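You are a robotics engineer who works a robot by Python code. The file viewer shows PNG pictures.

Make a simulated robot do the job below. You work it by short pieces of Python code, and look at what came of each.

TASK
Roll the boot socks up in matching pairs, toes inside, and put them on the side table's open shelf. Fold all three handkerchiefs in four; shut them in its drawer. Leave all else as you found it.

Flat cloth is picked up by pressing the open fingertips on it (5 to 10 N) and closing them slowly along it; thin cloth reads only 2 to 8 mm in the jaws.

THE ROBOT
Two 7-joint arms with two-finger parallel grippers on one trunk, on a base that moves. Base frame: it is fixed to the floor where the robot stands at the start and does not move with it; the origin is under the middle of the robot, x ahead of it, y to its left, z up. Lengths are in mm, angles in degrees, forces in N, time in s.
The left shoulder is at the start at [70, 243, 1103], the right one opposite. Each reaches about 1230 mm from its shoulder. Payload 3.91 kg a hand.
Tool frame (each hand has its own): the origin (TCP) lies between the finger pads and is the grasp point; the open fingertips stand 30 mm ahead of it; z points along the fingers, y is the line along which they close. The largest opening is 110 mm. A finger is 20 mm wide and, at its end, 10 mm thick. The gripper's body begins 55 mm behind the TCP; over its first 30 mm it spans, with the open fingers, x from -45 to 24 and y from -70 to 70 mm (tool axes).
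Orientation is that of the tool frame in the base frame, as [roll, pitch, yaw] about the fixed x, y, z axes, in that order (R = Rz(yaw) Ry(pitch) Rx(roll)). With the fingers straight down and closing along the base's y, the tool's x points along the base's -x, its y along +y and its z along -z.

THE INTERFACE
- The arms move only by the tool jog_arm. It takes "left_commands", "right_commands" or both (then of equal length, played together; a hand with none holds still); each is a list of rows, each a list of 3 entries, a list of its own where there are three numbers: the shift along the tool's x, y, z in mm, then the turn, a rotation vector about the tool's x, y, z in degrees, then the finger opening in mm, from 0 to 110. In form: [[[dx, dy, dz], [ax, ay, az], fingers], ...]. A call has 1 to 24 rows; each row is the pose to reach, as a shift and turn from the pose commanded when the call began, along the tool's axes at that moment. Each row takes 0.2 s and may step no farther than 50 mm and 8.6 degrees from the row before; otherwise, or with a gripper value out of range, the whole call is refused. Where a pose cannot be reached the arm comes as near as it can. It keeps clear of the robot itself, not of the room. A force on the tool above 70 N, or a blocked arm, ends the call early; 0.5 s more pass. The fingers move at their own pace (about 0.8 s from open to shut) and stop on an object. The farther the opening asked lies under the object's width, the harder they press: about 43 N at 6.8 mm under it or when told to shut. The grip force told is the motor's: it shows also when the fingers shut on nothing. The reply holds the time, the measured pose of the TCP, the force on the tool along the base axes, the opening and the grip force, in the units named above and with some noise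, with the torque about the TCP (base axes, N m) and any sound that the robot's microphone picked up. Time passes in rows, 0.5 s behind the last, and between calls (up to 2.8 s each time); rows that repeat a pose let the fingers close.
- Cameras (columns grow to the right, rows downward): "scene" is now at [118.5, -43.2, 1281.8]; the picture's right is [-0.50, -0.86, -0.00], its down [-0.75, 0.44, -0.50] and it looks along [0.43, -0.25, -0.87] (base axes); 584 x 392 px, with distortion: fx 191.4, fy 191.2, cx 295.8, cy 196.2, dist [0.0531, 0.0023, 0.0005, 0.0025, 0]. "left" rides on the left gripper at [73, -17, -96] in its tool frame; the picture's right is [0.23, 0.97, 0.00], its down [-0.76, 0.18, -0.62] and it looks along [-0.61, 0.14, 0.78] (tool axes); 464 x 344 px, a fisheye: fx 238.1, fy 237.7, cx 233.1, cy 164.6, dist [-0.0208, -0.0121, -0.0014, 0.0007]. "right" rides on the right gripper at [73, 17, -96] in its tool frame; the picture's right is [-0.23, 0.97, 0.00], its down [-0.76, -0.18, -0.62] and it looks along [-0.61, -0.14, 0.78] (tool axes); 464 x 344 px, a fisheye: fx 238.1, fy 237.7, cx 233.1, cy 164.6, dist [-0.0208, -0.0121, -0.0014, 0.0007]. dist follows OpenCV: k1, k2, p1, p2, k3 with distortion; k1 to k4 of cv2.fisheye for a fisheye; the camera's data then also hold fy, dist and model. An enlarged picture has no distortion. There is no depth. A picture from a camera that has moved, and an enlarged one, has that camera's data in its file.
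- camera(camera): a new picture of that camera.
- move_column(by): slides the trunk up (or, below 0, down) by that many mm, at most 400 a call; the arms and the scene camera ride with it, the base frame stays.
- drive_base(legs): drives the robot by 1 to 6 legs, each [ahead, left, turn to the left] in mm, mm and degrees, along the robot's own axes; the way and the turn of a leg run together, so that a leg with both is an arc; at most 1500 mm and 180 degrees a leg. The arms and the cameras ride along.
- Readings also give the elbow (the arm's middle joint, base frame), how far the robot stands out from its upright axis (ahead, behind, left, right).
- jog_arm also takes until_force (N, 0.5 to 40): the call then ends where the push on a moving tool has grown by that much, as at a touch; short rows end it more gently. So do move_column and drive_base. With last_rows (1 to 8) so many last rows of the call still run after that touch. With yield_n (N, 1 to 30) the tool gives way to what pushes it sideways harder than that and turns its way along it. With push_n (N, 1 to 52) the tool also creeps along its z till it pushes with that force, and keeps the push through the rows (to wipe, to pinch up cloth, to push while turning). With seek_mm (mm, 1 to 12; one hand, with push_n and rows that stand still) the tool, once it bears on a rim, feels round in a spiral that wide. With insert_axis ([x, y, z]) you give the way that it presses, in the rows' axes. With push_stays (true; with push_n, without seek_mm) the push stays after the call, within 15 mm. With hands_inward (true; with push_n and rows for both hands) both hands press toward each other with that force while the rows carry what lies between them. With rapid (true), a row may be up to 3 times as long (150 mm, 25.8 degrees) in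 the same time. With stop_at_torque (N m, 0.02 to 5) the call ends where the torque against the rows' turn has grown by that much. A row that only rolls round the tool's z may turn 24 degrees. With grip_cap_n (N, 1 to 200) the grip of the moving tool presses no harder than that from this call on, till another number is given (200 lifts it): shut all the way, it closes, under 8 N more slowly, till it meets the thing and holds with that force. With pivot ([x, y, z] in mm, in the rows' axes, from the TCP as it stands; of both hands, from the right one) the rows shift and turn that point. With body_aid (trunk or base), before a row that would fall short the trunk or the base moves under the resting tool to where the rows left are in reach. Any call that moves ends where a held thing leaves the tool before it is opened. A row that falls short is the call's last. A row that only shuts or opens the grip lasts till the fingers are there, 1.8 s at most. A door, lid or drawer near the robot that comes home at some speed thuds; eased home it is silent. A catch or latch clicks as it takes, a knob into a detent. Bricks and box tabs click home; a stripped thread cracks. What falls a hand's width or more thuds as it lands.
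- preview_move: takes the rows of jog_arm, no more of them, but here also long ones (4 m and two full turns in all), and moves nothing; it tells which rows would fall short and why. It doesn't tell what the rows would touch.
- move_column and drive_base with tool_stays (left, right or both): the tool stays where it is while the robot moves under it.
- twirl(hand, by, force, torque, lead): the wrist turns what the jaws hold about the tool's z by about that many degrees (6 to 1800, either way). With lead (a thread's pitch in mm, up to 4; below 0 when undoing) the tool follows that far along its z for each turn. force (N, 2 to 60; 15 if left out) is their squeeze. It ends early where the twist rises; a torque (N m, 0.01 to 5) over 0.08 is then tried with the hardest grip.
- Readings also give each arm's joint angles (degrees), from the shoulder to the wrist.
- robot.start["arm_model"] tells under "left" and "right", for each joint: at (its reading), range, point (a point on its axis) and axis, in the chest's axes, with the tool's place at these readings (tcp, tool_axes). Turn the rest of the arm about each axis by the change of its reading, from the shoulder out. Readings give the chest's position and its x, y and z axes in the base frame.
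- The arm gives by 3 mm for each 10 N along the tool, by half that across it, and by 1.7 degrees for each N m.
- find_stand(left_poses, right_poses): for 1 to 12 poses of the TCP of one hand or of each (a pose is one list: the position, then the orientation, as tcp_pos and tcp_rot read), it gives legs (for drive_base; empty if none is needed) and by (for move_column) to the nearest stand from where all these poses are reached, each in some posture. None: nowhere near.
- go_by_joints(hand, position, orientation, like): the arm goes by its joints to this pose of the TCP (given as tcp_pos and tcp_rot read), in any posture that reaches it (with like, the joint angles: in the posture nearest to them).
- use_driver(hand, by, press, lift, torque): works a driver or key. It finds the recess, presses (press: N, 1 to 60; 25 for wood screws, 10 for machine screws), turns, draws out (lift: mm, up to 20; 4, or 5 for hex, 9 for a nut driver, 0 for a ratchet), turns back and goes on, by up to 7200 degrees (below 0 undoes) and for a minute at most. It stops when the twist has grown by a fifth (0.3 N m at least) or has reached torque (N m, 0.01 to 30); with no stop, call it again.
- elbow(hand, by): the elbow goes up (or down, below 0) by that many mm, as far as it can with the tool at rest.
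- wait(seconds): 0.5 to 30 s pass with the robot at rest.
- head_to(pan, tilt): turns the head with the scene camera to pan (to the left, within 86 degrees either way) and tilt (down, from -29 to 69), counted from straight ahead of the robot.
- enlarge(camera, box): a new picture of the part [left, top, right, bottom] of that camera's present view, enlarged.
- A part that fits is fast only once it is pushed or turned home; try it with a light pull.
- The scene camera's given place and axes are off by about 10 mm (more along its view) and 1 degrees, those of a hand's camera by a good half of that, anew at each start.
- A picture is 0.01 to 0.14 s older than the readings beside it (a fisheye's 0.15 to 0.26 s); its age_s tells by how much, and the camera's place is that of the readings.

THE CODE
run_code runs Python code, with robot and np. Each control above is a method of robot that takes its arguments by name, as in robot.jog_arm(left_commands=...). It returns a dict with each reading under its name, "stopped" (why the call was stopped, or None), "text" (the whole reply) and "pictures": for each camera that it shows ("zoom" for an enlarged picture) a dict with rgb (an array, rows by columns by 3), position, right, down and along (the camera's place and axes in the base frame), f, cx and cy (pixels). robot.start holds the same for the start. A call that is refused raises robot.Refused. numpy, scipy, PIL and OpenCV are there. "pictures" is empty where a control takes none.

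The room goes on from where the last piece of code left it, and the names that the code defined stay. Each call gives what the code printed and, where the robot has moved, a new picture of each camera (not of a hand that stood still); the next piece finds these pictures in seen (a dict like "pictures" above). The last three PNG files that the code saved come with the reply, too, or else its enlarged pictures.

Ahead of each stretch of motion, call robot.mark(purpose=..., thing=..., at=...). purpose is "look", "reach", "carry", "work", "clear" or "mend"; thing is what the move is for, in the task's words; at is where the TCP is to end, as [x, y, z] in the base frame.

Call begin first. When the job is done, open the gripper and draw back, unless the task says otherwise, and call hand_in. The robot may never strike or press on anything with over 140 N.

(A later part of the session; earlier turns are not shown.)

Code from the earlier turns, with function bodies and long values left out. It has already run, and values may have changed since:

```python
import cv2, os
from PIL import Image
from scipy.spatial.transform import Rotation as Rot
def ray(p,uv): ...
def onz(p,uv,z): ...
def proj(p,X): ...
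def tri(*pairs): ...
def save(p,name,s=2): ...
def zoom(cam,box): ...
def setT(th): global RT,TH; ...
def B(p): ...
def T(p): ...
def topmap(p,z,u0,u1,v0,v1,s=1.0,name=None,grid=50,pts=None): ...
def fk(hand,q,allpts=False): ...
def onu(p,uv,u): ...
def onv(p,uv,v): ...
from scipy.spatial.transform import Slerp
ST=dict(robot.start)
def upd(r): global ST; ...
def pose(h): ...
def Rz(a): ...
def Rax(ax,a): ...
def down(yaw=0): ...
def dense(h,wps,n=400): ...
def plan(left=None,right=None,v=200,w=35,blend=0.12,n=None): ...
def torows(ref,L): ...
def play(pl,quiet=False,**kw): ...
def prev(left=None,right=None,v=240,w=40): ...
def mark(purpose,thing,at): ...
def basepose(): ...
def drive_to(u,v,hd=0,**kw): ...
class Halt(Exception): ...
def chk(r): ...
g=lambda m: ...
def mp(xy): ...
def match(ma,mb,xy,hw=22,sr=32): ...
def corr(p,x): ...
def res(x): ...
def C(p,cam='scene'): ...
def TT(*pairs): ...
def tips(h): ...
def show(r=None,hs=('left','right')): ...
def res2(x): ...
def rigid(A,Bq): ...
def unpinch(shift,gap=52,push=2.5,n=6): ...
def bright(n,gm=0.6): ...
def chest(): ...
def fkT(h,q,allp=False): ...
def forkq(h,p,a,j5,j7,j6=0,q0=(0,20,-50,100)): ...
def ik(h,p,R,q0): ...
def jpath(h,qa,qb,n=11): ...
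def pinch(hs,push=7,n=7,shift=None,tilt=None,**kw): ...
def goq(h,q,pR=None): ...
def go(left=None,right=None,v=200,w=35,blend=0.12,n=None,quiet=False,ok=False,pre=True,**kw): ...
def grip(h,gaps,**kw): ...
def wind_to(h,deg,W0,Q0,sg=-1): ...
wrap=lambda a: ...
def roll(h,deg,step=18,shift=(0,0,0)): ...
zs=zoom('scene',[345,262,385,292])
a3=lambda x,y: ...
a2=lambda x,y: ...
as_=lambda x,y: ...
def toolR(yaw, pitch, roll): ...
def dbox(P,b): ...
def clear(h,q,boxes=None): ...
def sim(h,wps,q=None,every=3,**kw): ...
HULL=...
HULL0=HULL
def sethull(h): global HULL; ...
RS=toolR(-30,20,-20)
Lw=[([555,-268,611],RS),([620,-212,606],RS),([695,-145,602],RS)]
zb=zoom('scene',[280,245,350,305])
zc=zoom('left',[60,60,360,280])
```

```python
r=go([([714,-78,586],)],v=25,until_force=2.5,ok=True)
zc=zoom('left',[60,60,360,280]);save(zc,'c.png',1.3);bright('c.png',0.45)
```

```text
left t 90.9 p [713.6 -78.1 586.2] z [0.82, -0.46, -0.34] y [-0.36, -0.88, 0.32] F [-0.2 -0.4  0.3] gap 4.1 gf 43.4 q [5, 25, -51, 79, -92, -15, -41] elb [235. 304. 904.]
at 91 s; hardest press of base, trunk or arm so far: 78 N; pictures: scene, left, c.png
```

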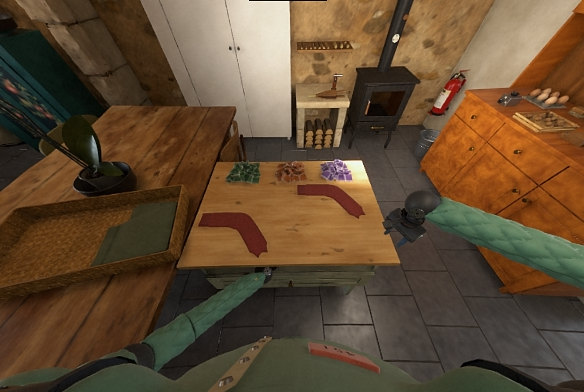

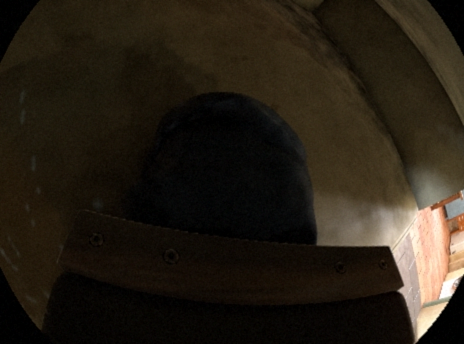

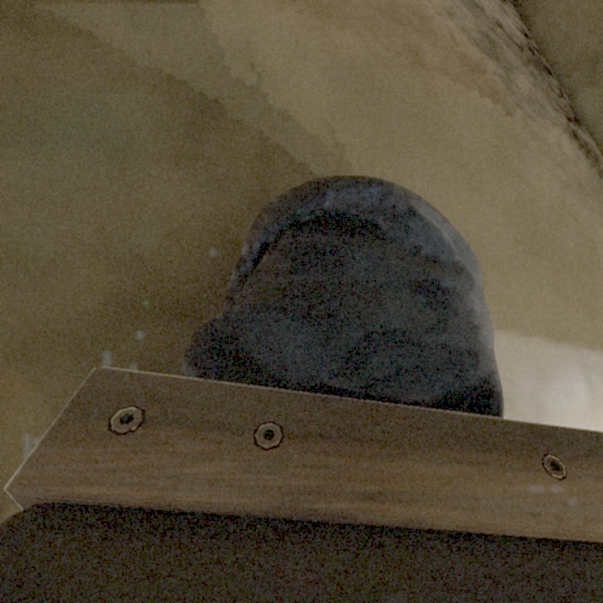

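```python
mark('clear','blue boot socks',[610,-18,605])
p,R=pose('left');aH=np.array([np.cos(np.radians(-30)),np.sin(np.radians(-30)),0])
d=-aH+[0,0,0.14]
L=[(p,R,15),(p,R,15),(p,R,15),(p,R,9),(p,R,9)]+[(p+d*x,R,9) for x in (4,12,22,32,40,44)]
r=play({'left':L});chk(r)
zc=zoom('left',[60,0,400,280]);save(zc,'c.png',1.3);bright('c.png',0.45)
```

```text
left t 93.9 p [675.2 -56.2 592.2] z [0.82, -0.46, -0.34] y [-0.36, -0.87, 0.32] F [ 0.2  0.6 -1.4] gap 8.3 gf 0.1 q [1, 28, -51, 84, -92, -16, -41] elb [204. 331. 913.]
at 94 s; hardest press of base, trunk or arm so far: 78 N; pictures: scene, left, c.png
```

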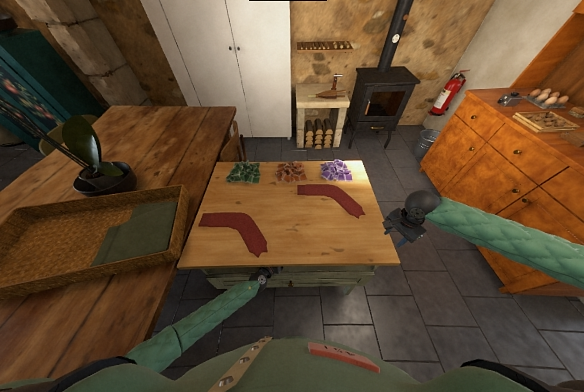

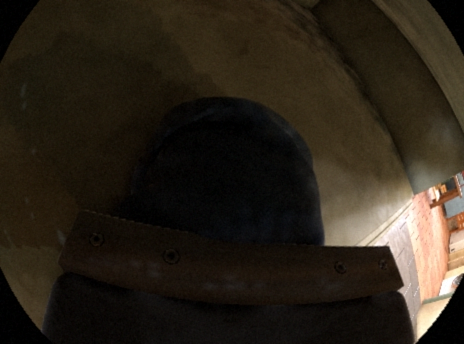

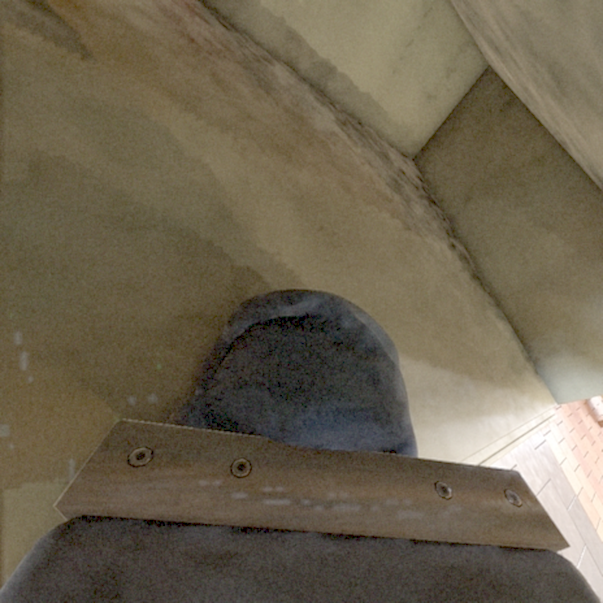

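```python
sethull('right')
RR_=toolR(72,5,0)
p,R=pose('right')
mid=Slerp([0,1],Rot.from_matrix(np.array([R,toolR(60,10,0)])))(0.45).as_matrix()
Rw=[([470,-450,900],mid,80),([440,-330,730],toolR(60,10,0),110),([480,-270,622],toolR(68,5,0)),([630,-205,610],RR_)]
q=sim('right',Rw,w=45)
prev(right=Rw)
```

```text
0 [ 594. -516.  949.] [17, 70, -43, 128, 61, -82, 111] elb [ 251. -880. 1214.] [(222, 'hand', 'top'), (254, 'hand', 'sideR')] err 0.0
3 [ 524. -479.  921.] [5, 77, -42, 132, 69, -55, 119] elb [ 202. -902. 1264.] [(180, 'hand', 'top'), (219, 'hand', 'sideR')] err 0.0
6 [ 467. -432.  874.] [-7, 78, -45, 130, 78, -25, 116] elb [ 172. -903. 1264.] [(129, 'hand', 'top'), (188, 'hand', 'sideR')] err 0.0
9 [ 451. -374.  792.] [-26, 57, -28, 119, 114, -22, 77] elb [  54. -822. 1113.] [(58, 'hand', 'top'), (134, 'wrist', 'top')] err 0.0
12 [ 450. -317.  706.] [-29, 34, -21, 103, 128, -38, 58] elb [ -28. -668.  990.] [(63, 'hand', 'top'), (134, 'wrist', 'top')] err 0.0
15 [ 497. -265.  627.] [-18, 26, -25, 87, 129, -48, 54] elb [  44. -601.  926.] [(56, 'hand', 'top'), (72, 'hand', 'case')] err 0.0
18 [ 597. -219.  613.] [-6, 22, -30, 77, 126, -50, 57] elb [ 144. -563.  895.] [(18, 'hand', 'case'), (21, 'hand', 'top')] err 0.0
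20 [ 630. -205.  610.] [-2, 20, -31, 74, 126, -51, 58] elb [ 178. -548.  890.] [(15, 'hand', 'case'), (20, 'wrist', 'case')] err 0.0
every row is in reach
at 94 s; hardest press of base, trunk or arm so far: 78 N; pictures: scene
```

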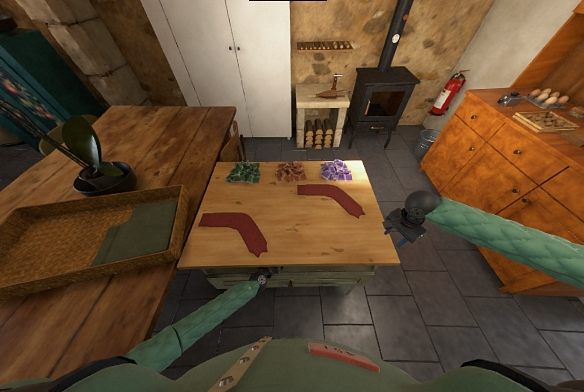

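```python
mark('reach','blue boot socks',[630,-205,610])
r=go(right=Rw[:3],v=200,w=42)
print(clear('right',ST['right_joint angles'])[0])
q=sim('right',Rw[3:],every=10)
r=go(right=Rw[3:],v=110)
zc=zoom('right',[60,20,420,280]);save(zc,'c.png',1.5);bright('c.png',0.5)
```

```text
right t 98.2 p [ 480.2 -272.3  620.5] z [0.37, 0.92, -0.09] y [0.93, -0.37, 0.0] F [0.  0.2 0.1] gap 110.0 gf 0.0 q [-17, 30, -31, 87, 137, -45, 47] elb [  53. -635.  938.]
[(75, 'hand', 'top'), (83, 'hand', 'case')]
0 [ 487. -269.  620.] [-16, 30, -31, 86, 137, -46, 48] elb [  61. -629.  937.] [(67, 'hand', 'top'), (74, 'hand', 'case')] err 0.0
6 [ 630. -205.  610.] [0, 23, -38, 74, 134, -48, 54] elb [ 197. -573.  900.] [(15, 'hand', 'case'), (20, 'wrist', 'case')] err 0.0
right t 100.5 p [ 630.1 -204.8  609.6] z [0.31, 0.95, -0.09] y [0.95, -0.31, -0.0] F [0.  0.2 0.1] gap 110.0 gf 0.0 q [0, 23, -38, 74, 133, -47, 55] elb [ 193. -576.  900.]
at 101 s; hardest press of base, trunk or arm so far: 78 N; pictures: scene, right, c.png
```

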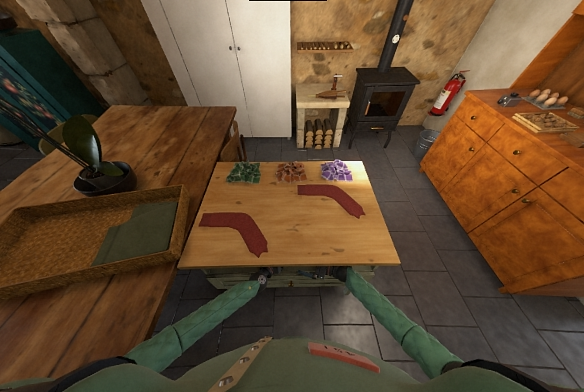

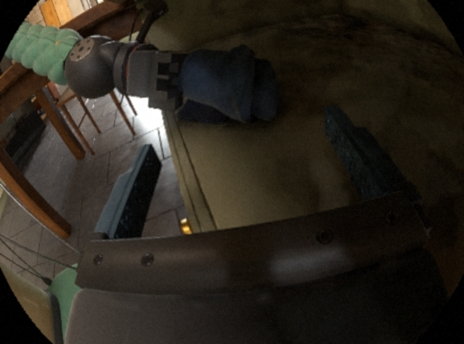

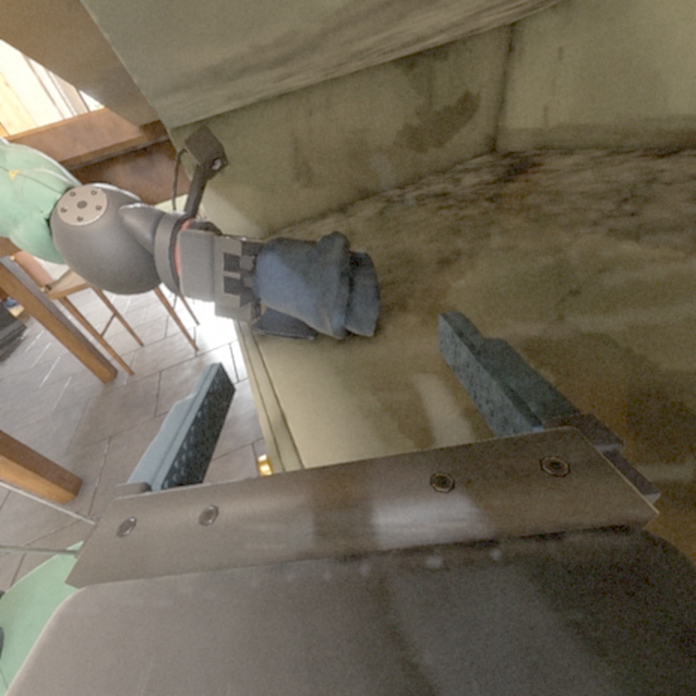

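```python
def overlay(z,cam,pts,name,s=2,gm=0.5):
    save(z,name,s);bright(name,gm);im=np.array(Image.open(name))
    for i,q in enumerate(pts):
        uv=(proj(C(z,cam),B(q))[0]+.5)*s;cv2.drawMarker(im,tuple(uv.astype(int).tolist()),(255,255,0),cv2.MARKER_CROSS,12,1);cv2.putText(im,str(i),tuple((uv+4).astype(int).tolist()),0,0.45,(255,255,0),1)
    Image.fromarray(im).save(name)
p,R=pose('left')
zc=zoom('right',[140,25,300,145])
overlay(zc,'right',[p+R@q for q in ([0,0,30],[0,0,0],[0,0,-55],[0,70,-55],[0,30,-55],[0,35,0])]+[[640,-70,554],[690,-90,554]],'c.png')
```

```text
at 101 s; hardest press of base, trunk or arm so far: 78 N; pictures: c.png
```

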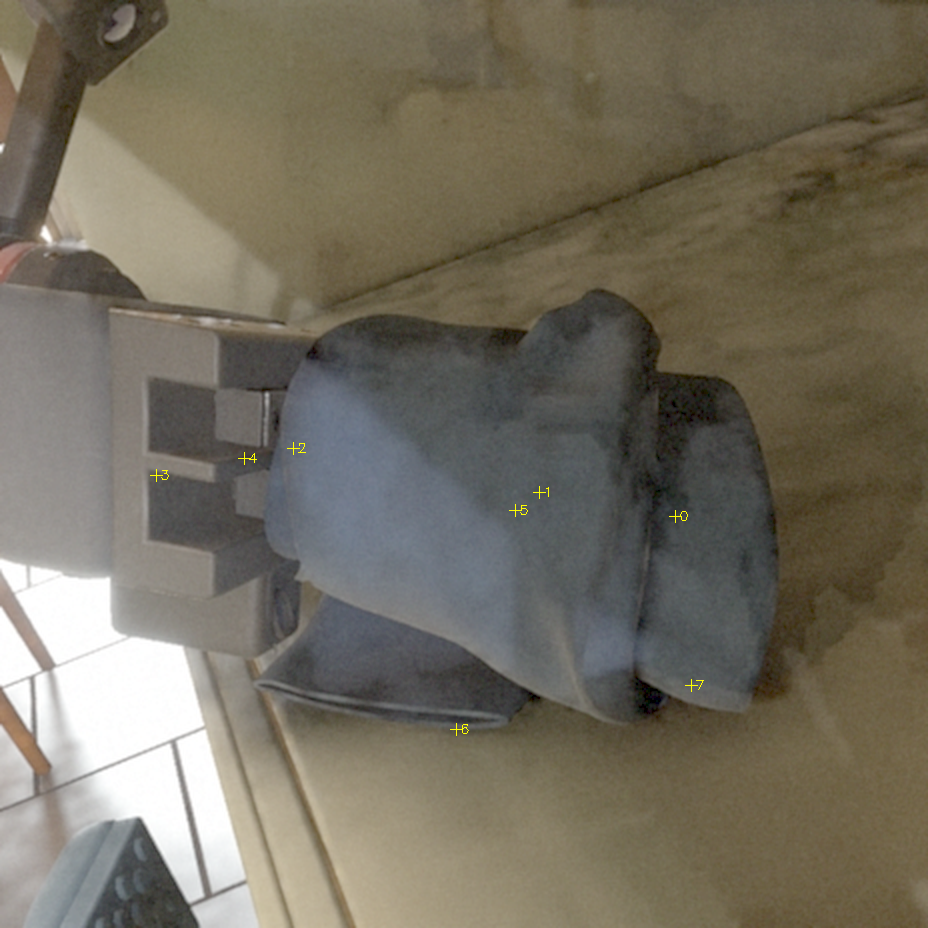

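```python
pL=np.array([708,-75,590.]);RL=toolR(-30,20,15);RL0=toolR(-30,20,0)
def strip_pose(yoff,z=-46,RR_=RR_):
    tip=pL+RL0@[0,yoff,z]
    return tip-RR_@[0,-60,30]
print(strip_pose(62),strip_pose(28))
sethull('right');q=sim('right',[(strip_pose(28),RR_)],every=10)
mark('reach','blue boot socks',strip_pose(28))
r=go([(pL+[-8,5,1],RL),(pL,RL)],[(strip_pose(90),RR_),(strip_pose(62),RR_)],v=60,w=30)
zc=zoom('right',[90,30,330,210]);p,R=pose('left')
overlay(zc,'right',[p+RL0@q for q in ([0,0,30],[0,0,-55],[0,47,-55],[0,28,-46])],'c.png')
```

```text
[ 687.4 -154.   608.3] [ 704.4 -124.6  608.3]
0 [ 636. -198.  609.] [1, 23, -38, 73, 133, -48, 55] elb [ 202. -566.  899.] [(15, 'hand', 'case'), (18, 'wrist', 'case')] err 0.0
4 [ 704. -125.  608.] [8, 16, -40, 65, 131, -46, 56] elb [ 269. -503.  889.] [(8, 'fore', 'top'), (14, 'hand', 'case')] err 0.0
left t 103.8 p [708.1 -76.8 590.3] z [0.81, -0.47, -0.34] y [-0.56, -0.79, -0.24] F [ 0.   0.4 -1.2] gap 8.3 gf 0.1 q [4, 25, -50, 80, -91, -14, -78] elb [227. 305. 904.]
right t 103.8 p [ 687.2 -154.   608.1] z [0.3, 0.95, -0.09] y [0.95, -0.3, 0.0] F [-0.3 -0.1 -0.1] gap 110.0 gf 0.1 q [6, 19, -40, 68, 132, -47, 56] elb [ 248. -532.  890.]
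at 104 s; hardest press of base, trunk or arm so far: 78 N; pictures: scene, right, left, c.png
```

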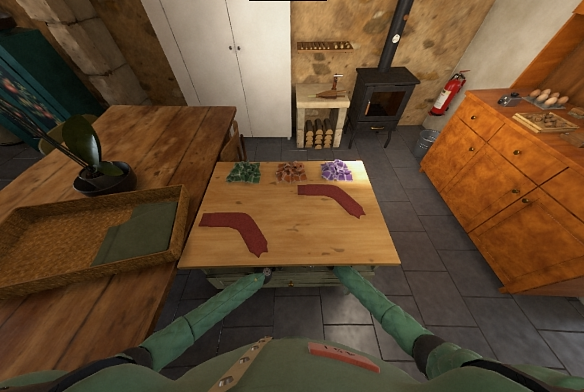

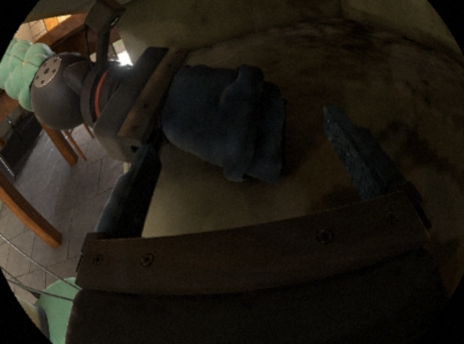

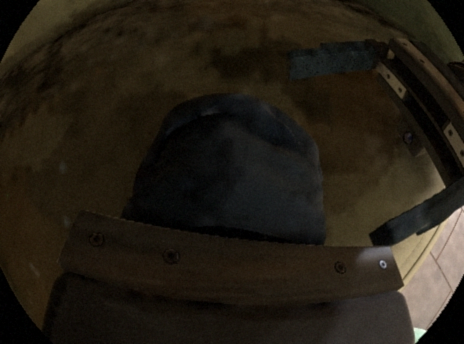

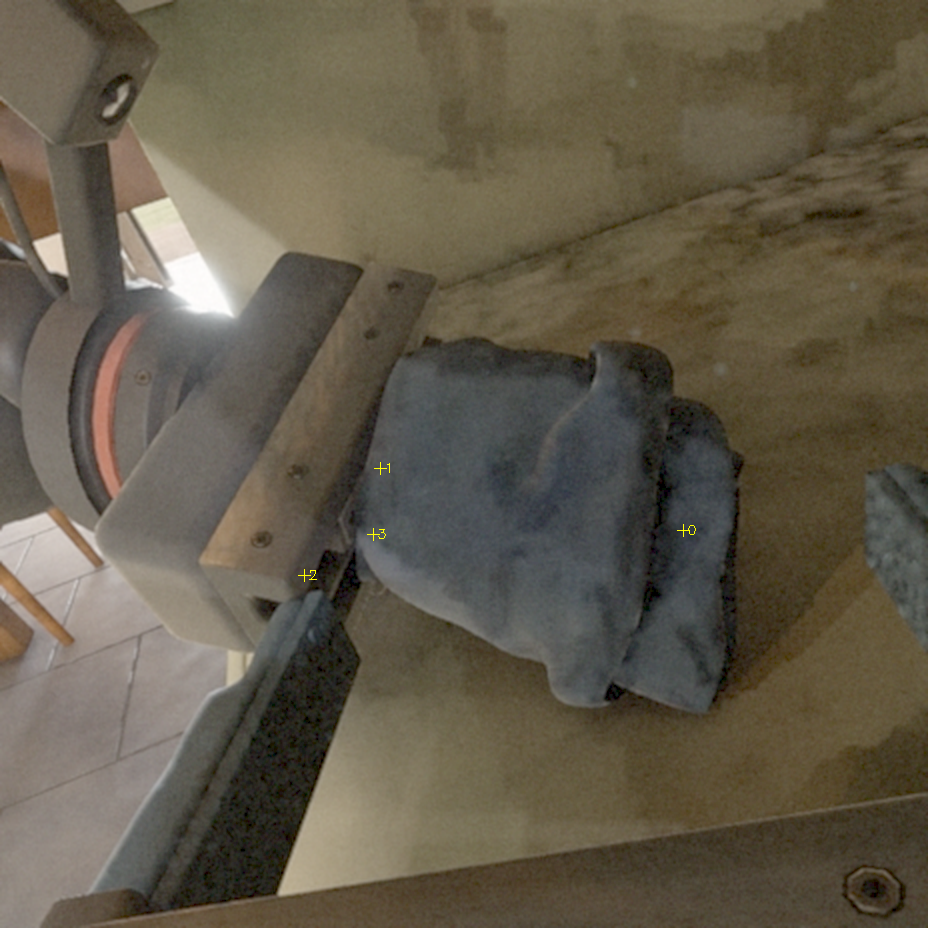

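```python
print(clear('right',ST['right_joint angles'])[0])
pL=np.array([694,-68,590.])
print(strip_pose(26,-45))
r=go([(pL,RL)],[(strip_pose(26,-45),RR_)],v=25,until_force=4,ok=True)
print(clear('right',ST['right_joint angles'])[0])
zc=zoom('right',[90,30,330,210]);p,R=pose('left')
overlay(zc,'right',[p+RL0@q for q in ([0,0,30],[0,0,-55],[0,47,-55],[0,28,-46])],'c.png')
```

```text
[(14, 'fore', 'top'), (16, 'hand', 'case')]
[ 692.2 -116.3  608. ]
left t 106.3 p [694.4 -66.7 590.5] z [0.81, -0.47, -0.34] y [-0.56, -0.79, -0.24] F [ 1.5  2.2 -0.3] gap 8.0 gf 0.1 q [3, 26, -51, 82, -92, -15, -77] elb [218. 316. 908.]
right t 106.3 p [ 691.6 -116.8  608.3] z [0.31, 0.95, -0.09] y [0.95, -0.31, 0.0] F [-1.7 -2.2 -0.8] gap 110.0 gf 0.0 q [7, 16, -40, 67, 130, -45, 56] elb [ 256. -507.  885.]
[(13, 'fore', 'top'), (17, 'hand', 'case')]
at 106 s; hardest press of base, trunk or arm so far: 78 N; pictures: scene, right, left, c.png
```

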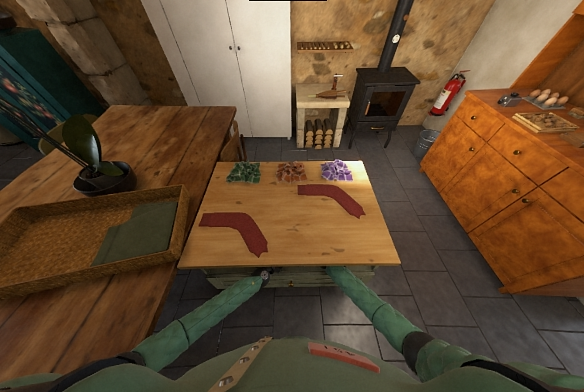

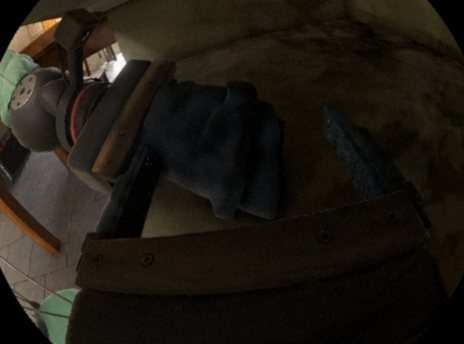

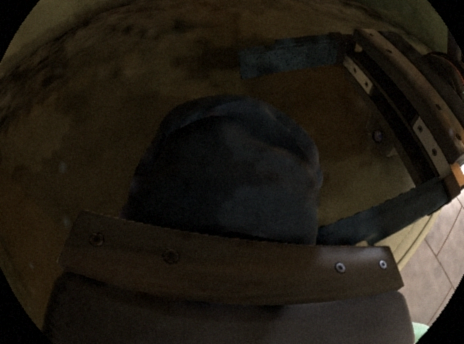

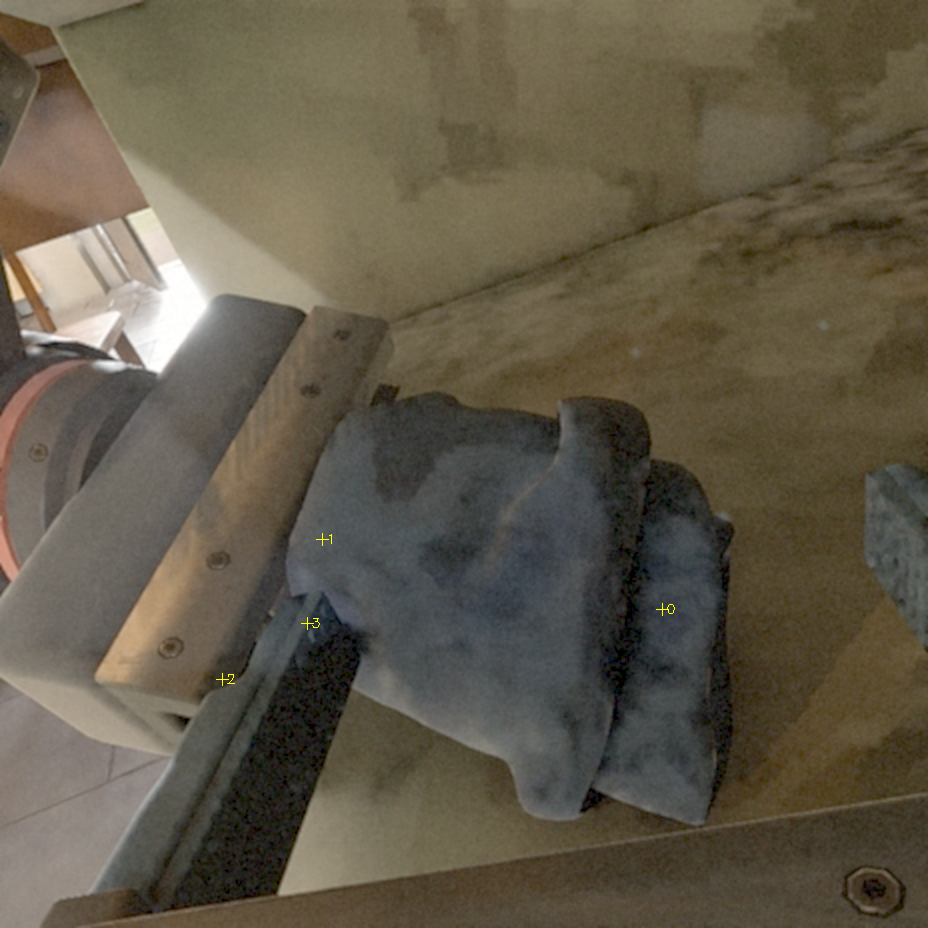

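```python
mark('clear','blue boot socks',pL-110*RL[:,2])
r=go([(pL-35*RL[:,2]+[0,0,-3],RL,9)],v=30)
show(None,('right',))
zc=zoom('right',[60,30,330,230]);p,R=pose('left')
overlay(zc,'right',[p+RL0@q for q in ([0,0,30],[0,0,-55])],'c.png')
```

```text
left t 108.2 p [666.1 -52.  598.6] z [0.81, -0.47, -0.35] y [-0.56, -0.79, -0.25] F [ 5.1  2.8 -2.4] gap 7.8 gf 0.0 q [-1, 28, -49, 86, -89, -15, -81] elb [190. 334. 914.]
right t 108.2 p [ 690.3 -116.8  608.4] z [0.3, 0.95, -0.09] y [0.95, -0.3, -0.0] F [-5.3 -2.4  0.8] gap 110.0 gf 0.4 q [7, 16, -41, 67, 130, -45, 56] elb [ 256. -508.  885.]
at 108 s; hardest press of base, trunk or arm so far: 78 N; pictures: scene, right, left, c.png
```

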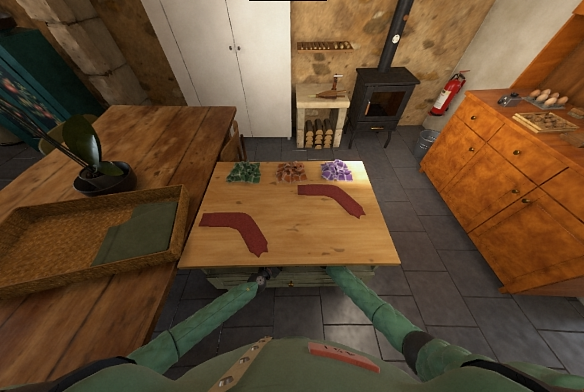

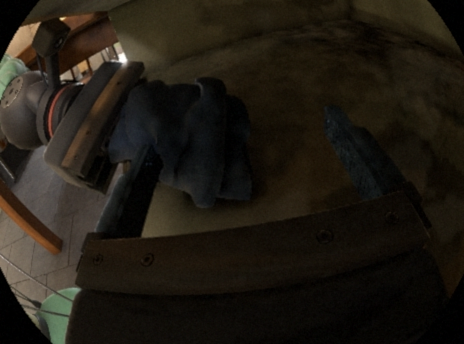

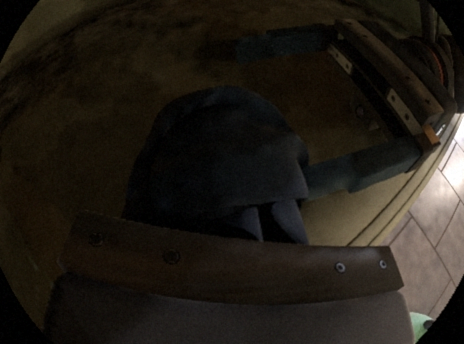

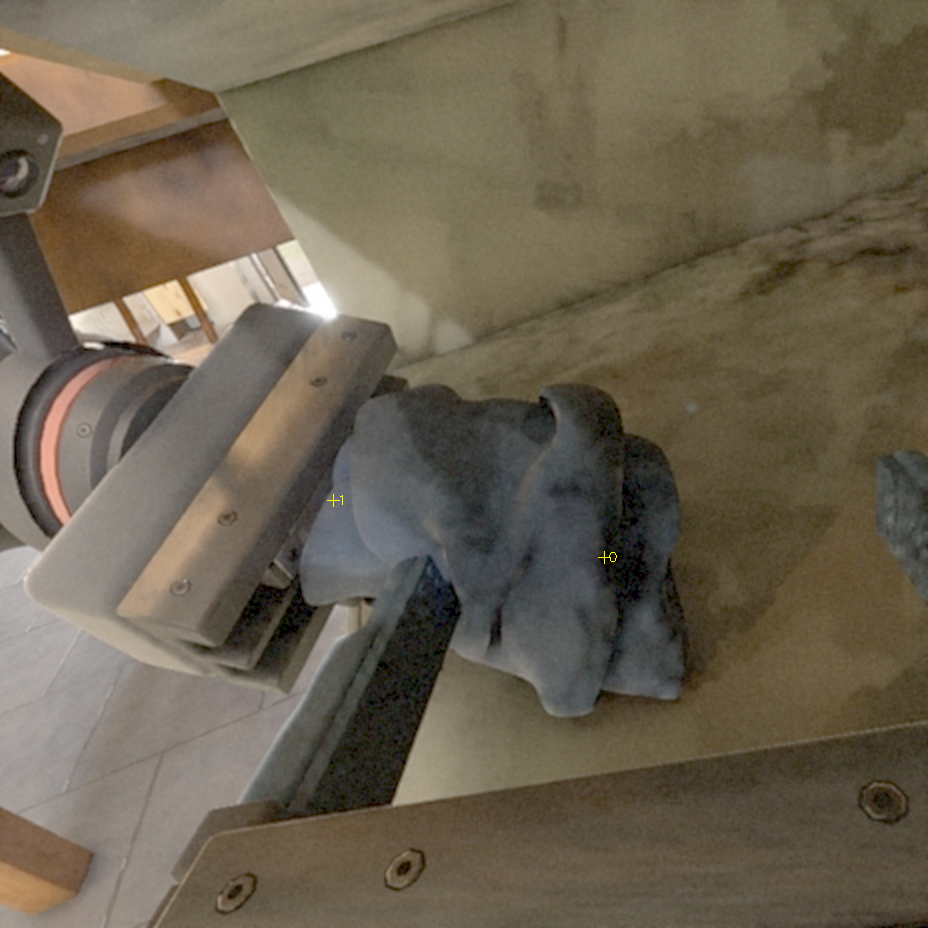

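```python
mark('mend','blue boot socks',pL-35*RL[:,2])
p=pL-35*RL[:,2]+[0,0,-3];lf=np.array([0.5,0.866,0]);a3=RL[:,2]
L=[(p+lf*4+a3*3,RL,9),(p+lf*9+a3*6,RL,18),(p+lf*14+a3*8,RL,27),(p+lf*14+a3*8,RL,27),(p+lf*14+a3*8,RL,27),(p+lf*11+a3*8,RL,18),(p+lf*6+a3*8,RL,12),(p+lf*6+a3*8,RL,12)]
r=play({'left':L});chk(r);show(None,('right',))
zc=zoom('right',[60,30,330,230]);p,R=pose('left')
overlay(zc,'right',[p+RL0@q for q in ([0,0,30],[0,0,-55])],'c.png')
zd=zoom('left',[100,60,380,270]);save(zd,'b.png',1.5);bright('b.png',0.45)
```

```text
left t 110.2 p [673.6 -50.  596.6] z [0.82, -0.47, -0.34] y [-0.55, -0.8, -0.24] F [ 0.1  0.5 -1.5] gap 10.4 gf 0.2 q [0, 28, -50, 85, -91, -15, -78] elb [197. 333. 914.]
right t 110.2 p [ 691.9 -116.1  608.3] z [0.31, 0.95, -0.09] y [0.95, -0.31, 0.0] F [-0.3 -0.2  0.3] gap 110.0 gf 0.0 q [7, 16, -40, 67, 131, -45, 56] elb [ 256. -507.  885.]
at 110 s; hardest press of base, trunk or arm so far: 78 N; pictures: scene, left, c.png, b.png
```

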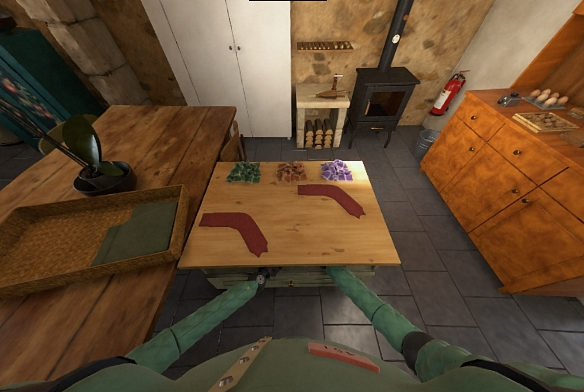

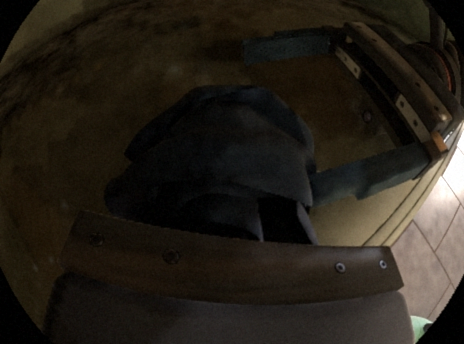

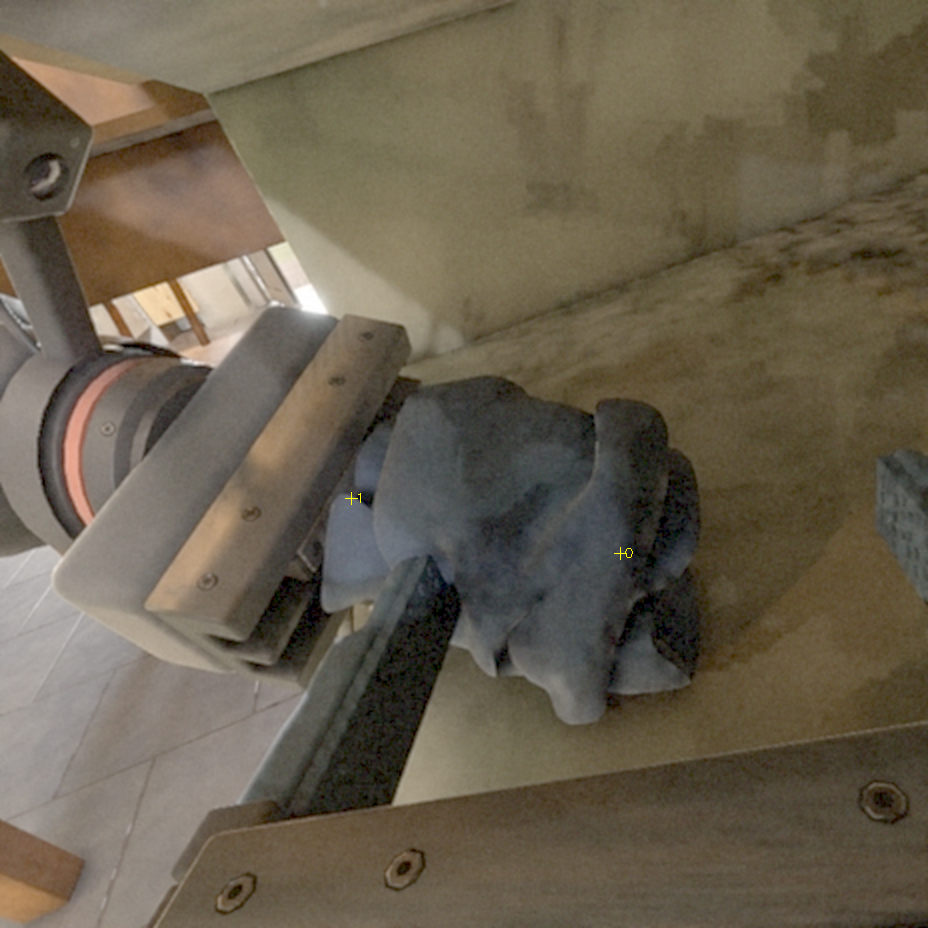

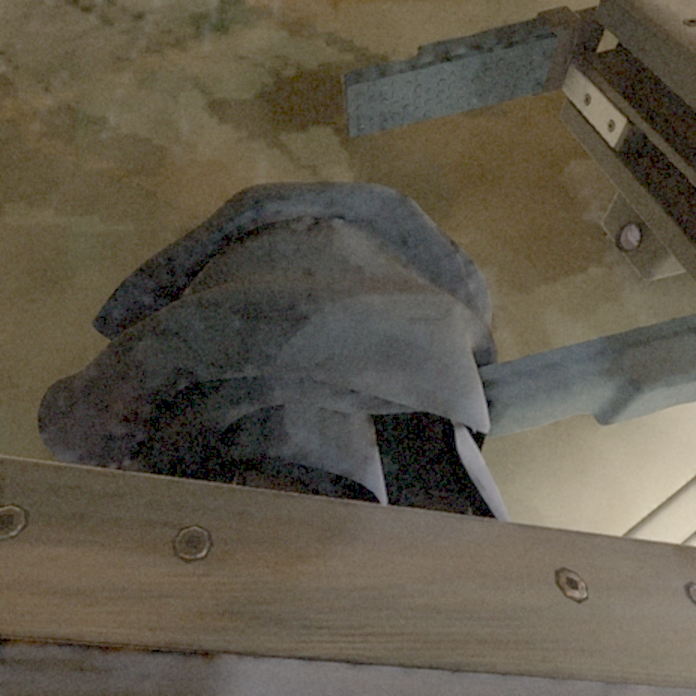

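```python
p=pose('left')[0]
mark('clear','blue boot socks',p-90*a3)
r=go([(p-35*a3+[0,0,-4]-lf*1,RL,12)],v=35);show(None,('right',))
zc=zoom('right',[40,30,330,230]);p,R=pose('left')
overlay(zc,'right',[p+RL0@q for q in ([0,0,30],[0,0,-55])],'c.png')
zd=zoom('left',[100,60,380,270]);save(zd,'b.png',1.5);bright('b.png',0.45)
```

```text
left t 111.9 p [644.4 -34.1 604. ] z [0.82, -0.47, -0.34] y [-0.56, -0.79, -0.25] F [ 0.5  0.3 -1.3] gap 10.2 gf 0.0 q [-2, 31, -49, 88, -92, -16, -78] elb [175. 355. 924.]
right t 111.9 p [ 692.  -116.   608.2] z [0.31, 0.95, -0.09] y [0.95, -0.31, 0.0] F [-0.6 -0.   0.2] gap 110.0 gf 0.0 q [7, 16, -40, 67, 131, -45, 56] elb [ 256. -507.  885.]
at 112 s; hardest press of base, trunk or arm so far: 78 N; pictures: scene, left, c.png, b.png
```

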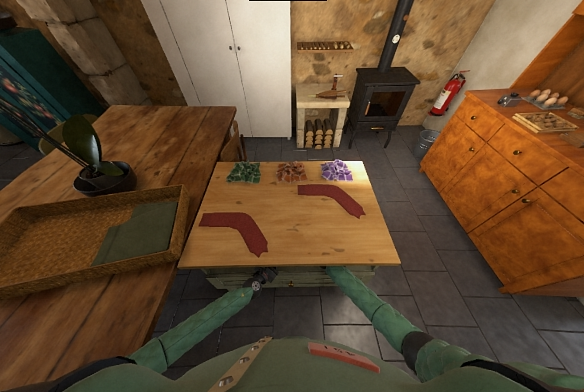

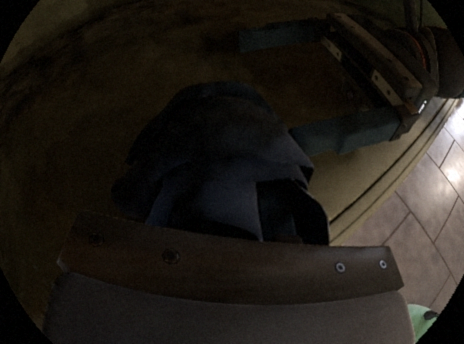

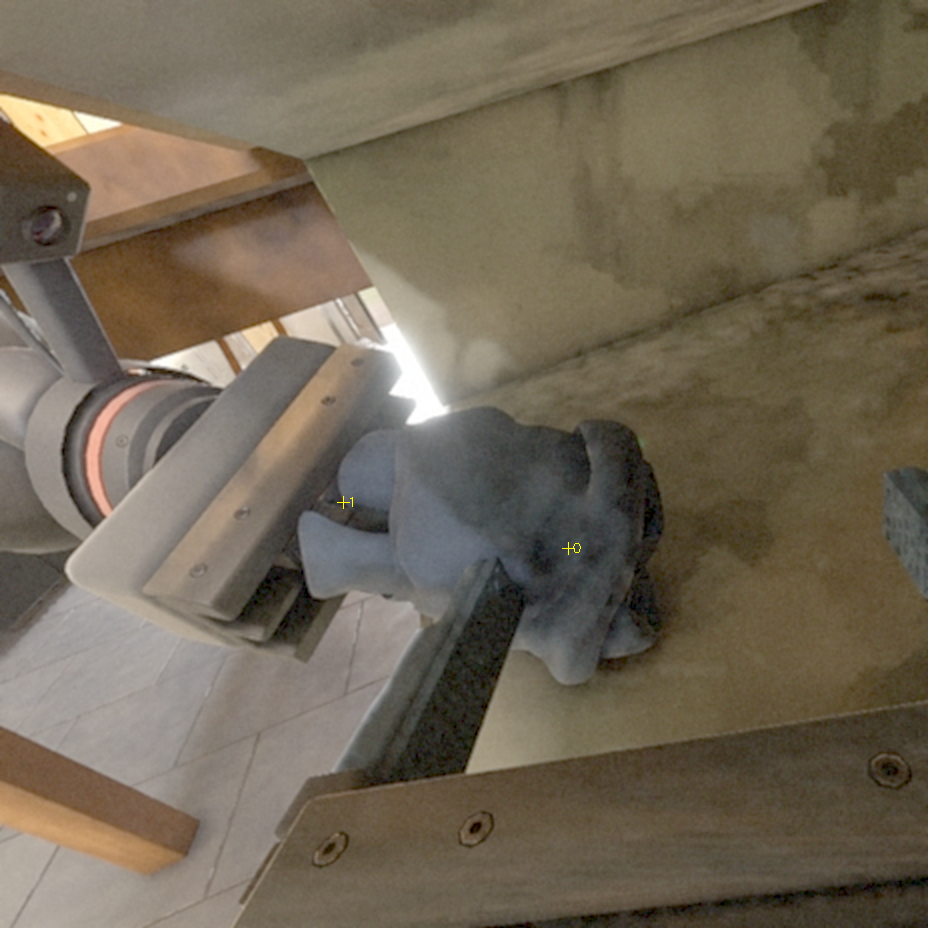

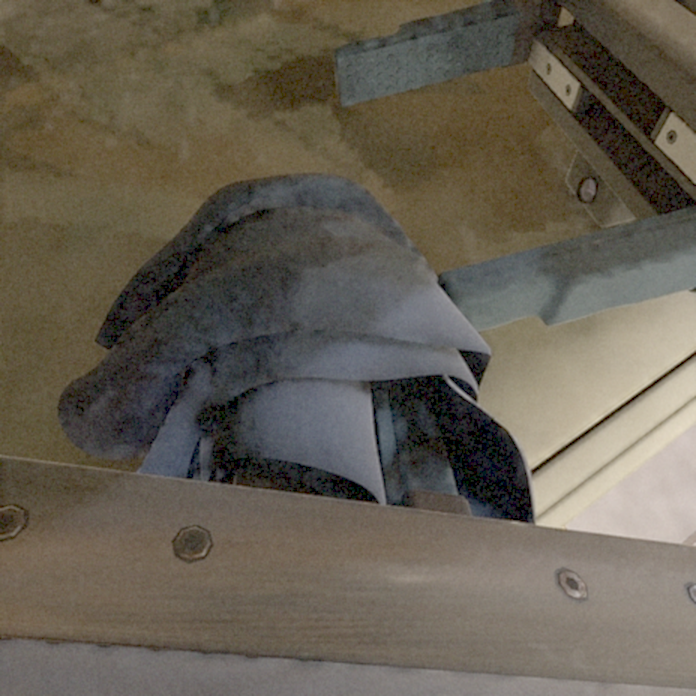

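```python
mark('mend','blue boot socks',[420,-330,876])
r=grip('left',[0,0])
qF=forkq('left',np.array([420,-330,876]),[0.342,-0.94,0],159,167,0);PF,RF=fkT('left',qF);print(qF,PF,np.round(RF,2).tolist())
Lw=[([575,-10,618],toolR(-32,18,15)),([490,-110,660],toolR(-45,12,0)),([440,-260,790],toolR(-62,4,-20)),(PF,toolR(-70,0,-40))]
Rw=[([650,-250,611],toolR(72,5,0),90),([490,-400,630],toolR(80,3,0),70),([455,-480,750],toolR(100,0,0),60),([465,-480,830],toolR(110,0,0),60)]
sethull('left');sim('left',Lw);sethull('right');sim('right',Rw)
prev(Lw,Rw)
```

```text
left t 113.6 p [644.2 -34.6 604.6] z [0.82, -0.47, -0.34] y [-0.56, -0.79, -0.25] F [ 0.3  0.2 -1.3] gap 4.1 gf 43.0 q [-2, 31, -49, 88, -92, -16, -78] elb [175. 355. 924.]
right t 113.6 p [ 691.9 -115.9  608.2] z [0.31, 0.95, -0.09] y [0.95, -0.31, 0.0] F [-0.4 -0.1  0.1] gap 110.0 gf 0.1 q [7, 16, -40, 67, 131, -45, 56] elb [ 255. -506.  885.]
[ -0.9  26.5 -67.3 115.4 159.    0.  167. ] [ 420.1 -328.5  872.4] [[0.64, 0.69, 0.34], [0.22, 0.26, -0.94], [-0.73, 0.68, 0.01]]
0 [636. -31. 606.] [-3, 31, -50, 89, -92, -16, -78] elb [173. 362. 923.] [(3, 'hand', 'top'), (32, 'hand', 'case')] err 0.0
3 [550. -41. 630.] [-5, 37, -57, 95, -102, -22, -64] elb [157. 411. 952.] [(39, 'fore', 'dining'), (43, 'hand', 'top')] err 0.0
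6 [ 488. -124.  674.] [-2, 38, -67, 101, -108, -22, -51] elb [175. 410. 952.] [(57, 'fore', 'dining'), (63, 'hand', 'top')] err 0.0
9 [ 457. -209.  746.] [1, 35, -71, 107, -106, -17, -45] elb [195. 391. 940.] [(62, 'hand', 'top'), (91, 'fore', 'dining')] err 0.0
12 [ 432. -286.  821.] [3, 31, -72, 113, -100, -9, -40] elb [208. 357. 922.] [(82, 'hand', 'top'), (85, 'upper', 'dining')] err 0.0
15 [ 420. -329.  872.] [6, 29, -75, 116, -81, -7, -46] elb [231. 333. 913.] [(80, 'upper', 'dining'), (107, 'hand', 'top')] err 0.0
0 [ 689. -125.  608.] [7, 16, -40, 67, 131, -46, 56] elb [ 255. -508.  887.] [(14, 'hand', 'case'), (16, 'fore', 'top')] err 0.0
3 [ 655. -227.  611.] [2, 24, -37, 71, 134, -50, 55] elb [ 215. -575.  904.] [(16, 'hand', 'case'), (18, 'wrist', 'case')] err 0.0
6 [ 581. -315.  619.] [-4, 31, -34, 76, 137, -57, 53] elb [ 158. -640.  933.] [(16, 'hand', 'top'), (24, 'hand', 'case')] err 0.0
9 [ 500. -394.  637.] [-11, 39, -31, 81, 140, -64, 50] elb [ 111. -700.  975.] [(32, 'hand', 'top'), (67, 'hand', 'case')] err 0.0
12 [ 464. -459.  720.] [-12, 49, -32, 88, 140, -75, 53] elb [ 116. -774. 1042.] [(9, 'hand', 'top'), (36, 'wrist', 'top')] err 0.0
15 [ 464. -480.  820.] [-9, 58, -33, 97, 140, -83, 59] elb [ 143. -823. 1100.] [(14, 'hand', 'top'), (24, 'wrist', 'top')] err 0.0
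16 [ 465. -480.  830.] [-9, 58, -33, 98, 140, -84, 59] elb [ 146. -826. 1105.] [(24, 'hand', 'top'), (27, 'wrist', 'top')] err 0.0
every row is in reach
at 114 s; hardest press of base, trunk or arm so far: 78 N; pictures: scene, left
```

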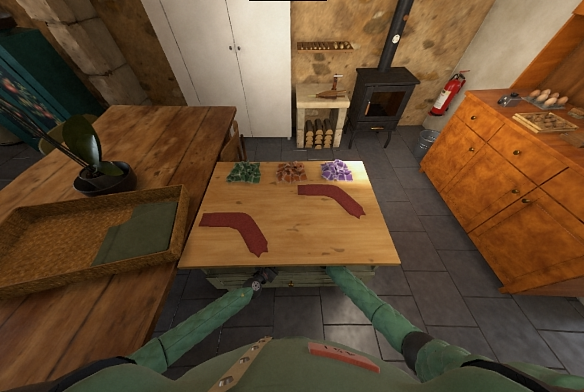

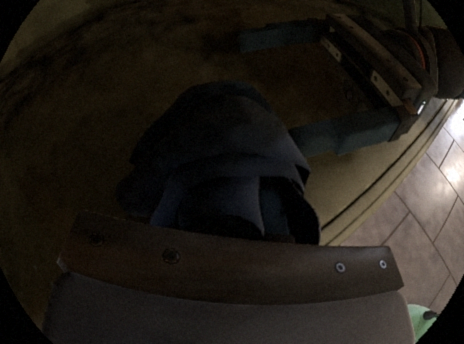

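```python
Lw=[([580,-15,599],toolR(-32,17,10)),([480,-110,630],toolR(-45,12,0)),([435,-260,780],toolR(-62,4,-20)),(PF,toolR(-70,0,-40))]
Rw=[([650,-250,609],toolR(72,5,0),90),([470,-400,620],toolR(80,3,0),70),([430,-480,740],toolR(98,0,0),60),([455,-485,840],toolR(110,0,0),60)]
sethull('left');sim('left',Lw,every=2);sethull('right');sim('right',Rw,every=2)
```

```text
0 [635. -32. 604.] [-3, 31, -50, 88, -93, -17, -76] elb [176. 363. 923.] [(5, 'hand', 'top'), (31, 'hand', 'case')] err 0.0
2 [575. -31. 604.] [-2, 36, -58, 90, -103, -23, -60] elb [175. 398. 944.] [(23, 'hand', 'top'), (33, 'fore', 'dining')] err 0.0
4 [517. -75. 619.] [-2, 37, -65, 93, -109, -26, -51] elb [177. 405. 949.] [(39, 'fore', 'dining'), (71, 'hand', 'top')] err 0.0
6 [ 476. -128.  650.] [0, 37, -70, 97, -111, -25, -46] elb [184. 403. 947.] [(54, 'fore', 'dining'), (89, 'hand', 'top')] err 0.0
8 [ 458. -183.  703.] [1, 36, -72, 103, -110, -21, -43] elb [195. 396. 943.] [(71, 'hand', 'top'), (76, 'fore', 'dining')] err 0.0
10 [ 442. -237.  757.] [3, 34, -74, 107, -108, -17, -40] elb [208. 380. 935.] [(73, 'hand', 'top'), (98, 'upper', 'dining')] err 0.0
12 [ 430. -285.  814.] [3, 31, -74, 112, -103, -10, -37] elb [213. 358. 923.] [(83, 'hand', 'top'), (86, 'upper', 'dining')] err 0.0
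14 [ 421. -323.  865.] [5, 29, -74, 115, -85, -7, -45] elb [226. 336. 913.] [(80, 'upper', 'dining'), (104, 'hand', 'top')] err 0.0
15 [ 420. -329.  872.] [6, 29, -75, 116, -82, -7, -45] elb [235. 334. 913.] [(81, 'upper', 'dining'), (107, 'hand', 'top')] err 0.0
0 [ 689. -125.  608.] [7, 16, -40, 67, 131, -46, 56] elb [ 255. -508.  887.] [(13, 'hand', 'case'), (16, 'fore', 'top')] err 0.0
2 [ 669. -190.  609.] [4, 21, -38, 70, 133, -49, 55] elb [ 230. -551.  896.] [(14, 'hand', 'case'), (16, 'wrist', 'case')] err 0.0
4 [ 634. -258.  610.] [0, 26, -36, 72, 135, -52, 54] elb [ 198. -595.  911.] [(15, 'hand', 'case'), (18, 'wrist', 'case')] err 0.0
6 [ 577. -311.  613.] [-5, 31, -34, 76, 137, -56, 52] elb [ 157. -636.  930.] [(19, 'hand', 'case'), (21, 'hand', 'top')] err 0.0
8 [ 517. -361.  617.] [-10, 35, -32, 78, 139, -61, 49] elb [ 118. -672.  954.] [(27, 'hand', 'top'), (44, 'hand', 'case')] err 0.0
10 [ 469. -409.  639.] [-14, 40, -31, 81, 140, -66, 48] elb [  95. -712.  987.] [(60, 'hand', 'top'), (85, 'hand', 'case')] err 0.0
12 [ 444. -451.  697.] [-15, 48, -31, 87, 141, -73, 50] elb [  97. -764. 1034.] [(43, 'hand', 'top'), (66, 'wrist', 'top')] err 0.0
14 [ 438. -479.  765.] [-14, 55, -31, 94, 141, -79, 53] elb [ 112. -806. 1081.] [(27, 'hand', 'top'), (48, 'wrist', 'top')] err 0.0
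16 [ 453. -485.  831.] [-11, 59, -31, 99, 141, -83, 58] elb [ 135. -830. 1113.] [(25, 'hand', 'top'), (37, 'wrist', 'top')] err 0.0
17 [ 455. -485.  840.] [-11, 60, -31, 100, 141, -83, 59] elb [ 139. -833. 1117.] [(34, 'hand', 'top'), (40, 'wrist', 'top')] err 0.0
at 114 s; hardest press of base, trunk or arm so far: 78 N; pictures: none, as the robot has not moved
```

```python
Lw=[([580,-45,598],toolR(-32,17,10)),([480,-160,630],toolR(-48,12,0)),([435,-275,780],toolR(-64,4,-20)),(PF,toolR(-70,0,-40))]
r=go(Lw,Rw,v=160)
print([l for l in r['text'].split('\n') if 'allow' in l])
zc=zoom('right',[80,0,380,220]);save(zc,'c.png',1.5);bright('c.png')
zb=zoom('scene',[300,255,390,335]);save(zb,'b.png',1.5);bright('b.png')
```

```text
left t 119.5 p [ 419.1 -328.8  872. ] z [0.34, -0.94, 0.0] y [-0.72, -0.26, 0.64] F [-0.3 -0.2 -1.5] gap 4.1 gf 43.1 q [-1, 27, -67, 116, -99, 0, -32] elb [176. 319. 907.]
right t 119.5 p [ 455.1 -485.1  840.5] z [-0.34, 0.94, 0.0] y [0.94, 0.34, -0.0] F [-0.4 -0.1  0. ] gap 58.9 gf 0.0 q [-10, 60, -32, 101, 141, -82, 59] elb [ 139. -840. 1117.]
["left joints allow a turn about the tool's z of: [200.0, -360.0]", "right joints allow a turn about the tool's z of: [120.0, -250.0]"]
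at 120 s; hardest press of base, trunk or arm so far: 78 N; pictures: scene, right, left, c.png, b.png
```

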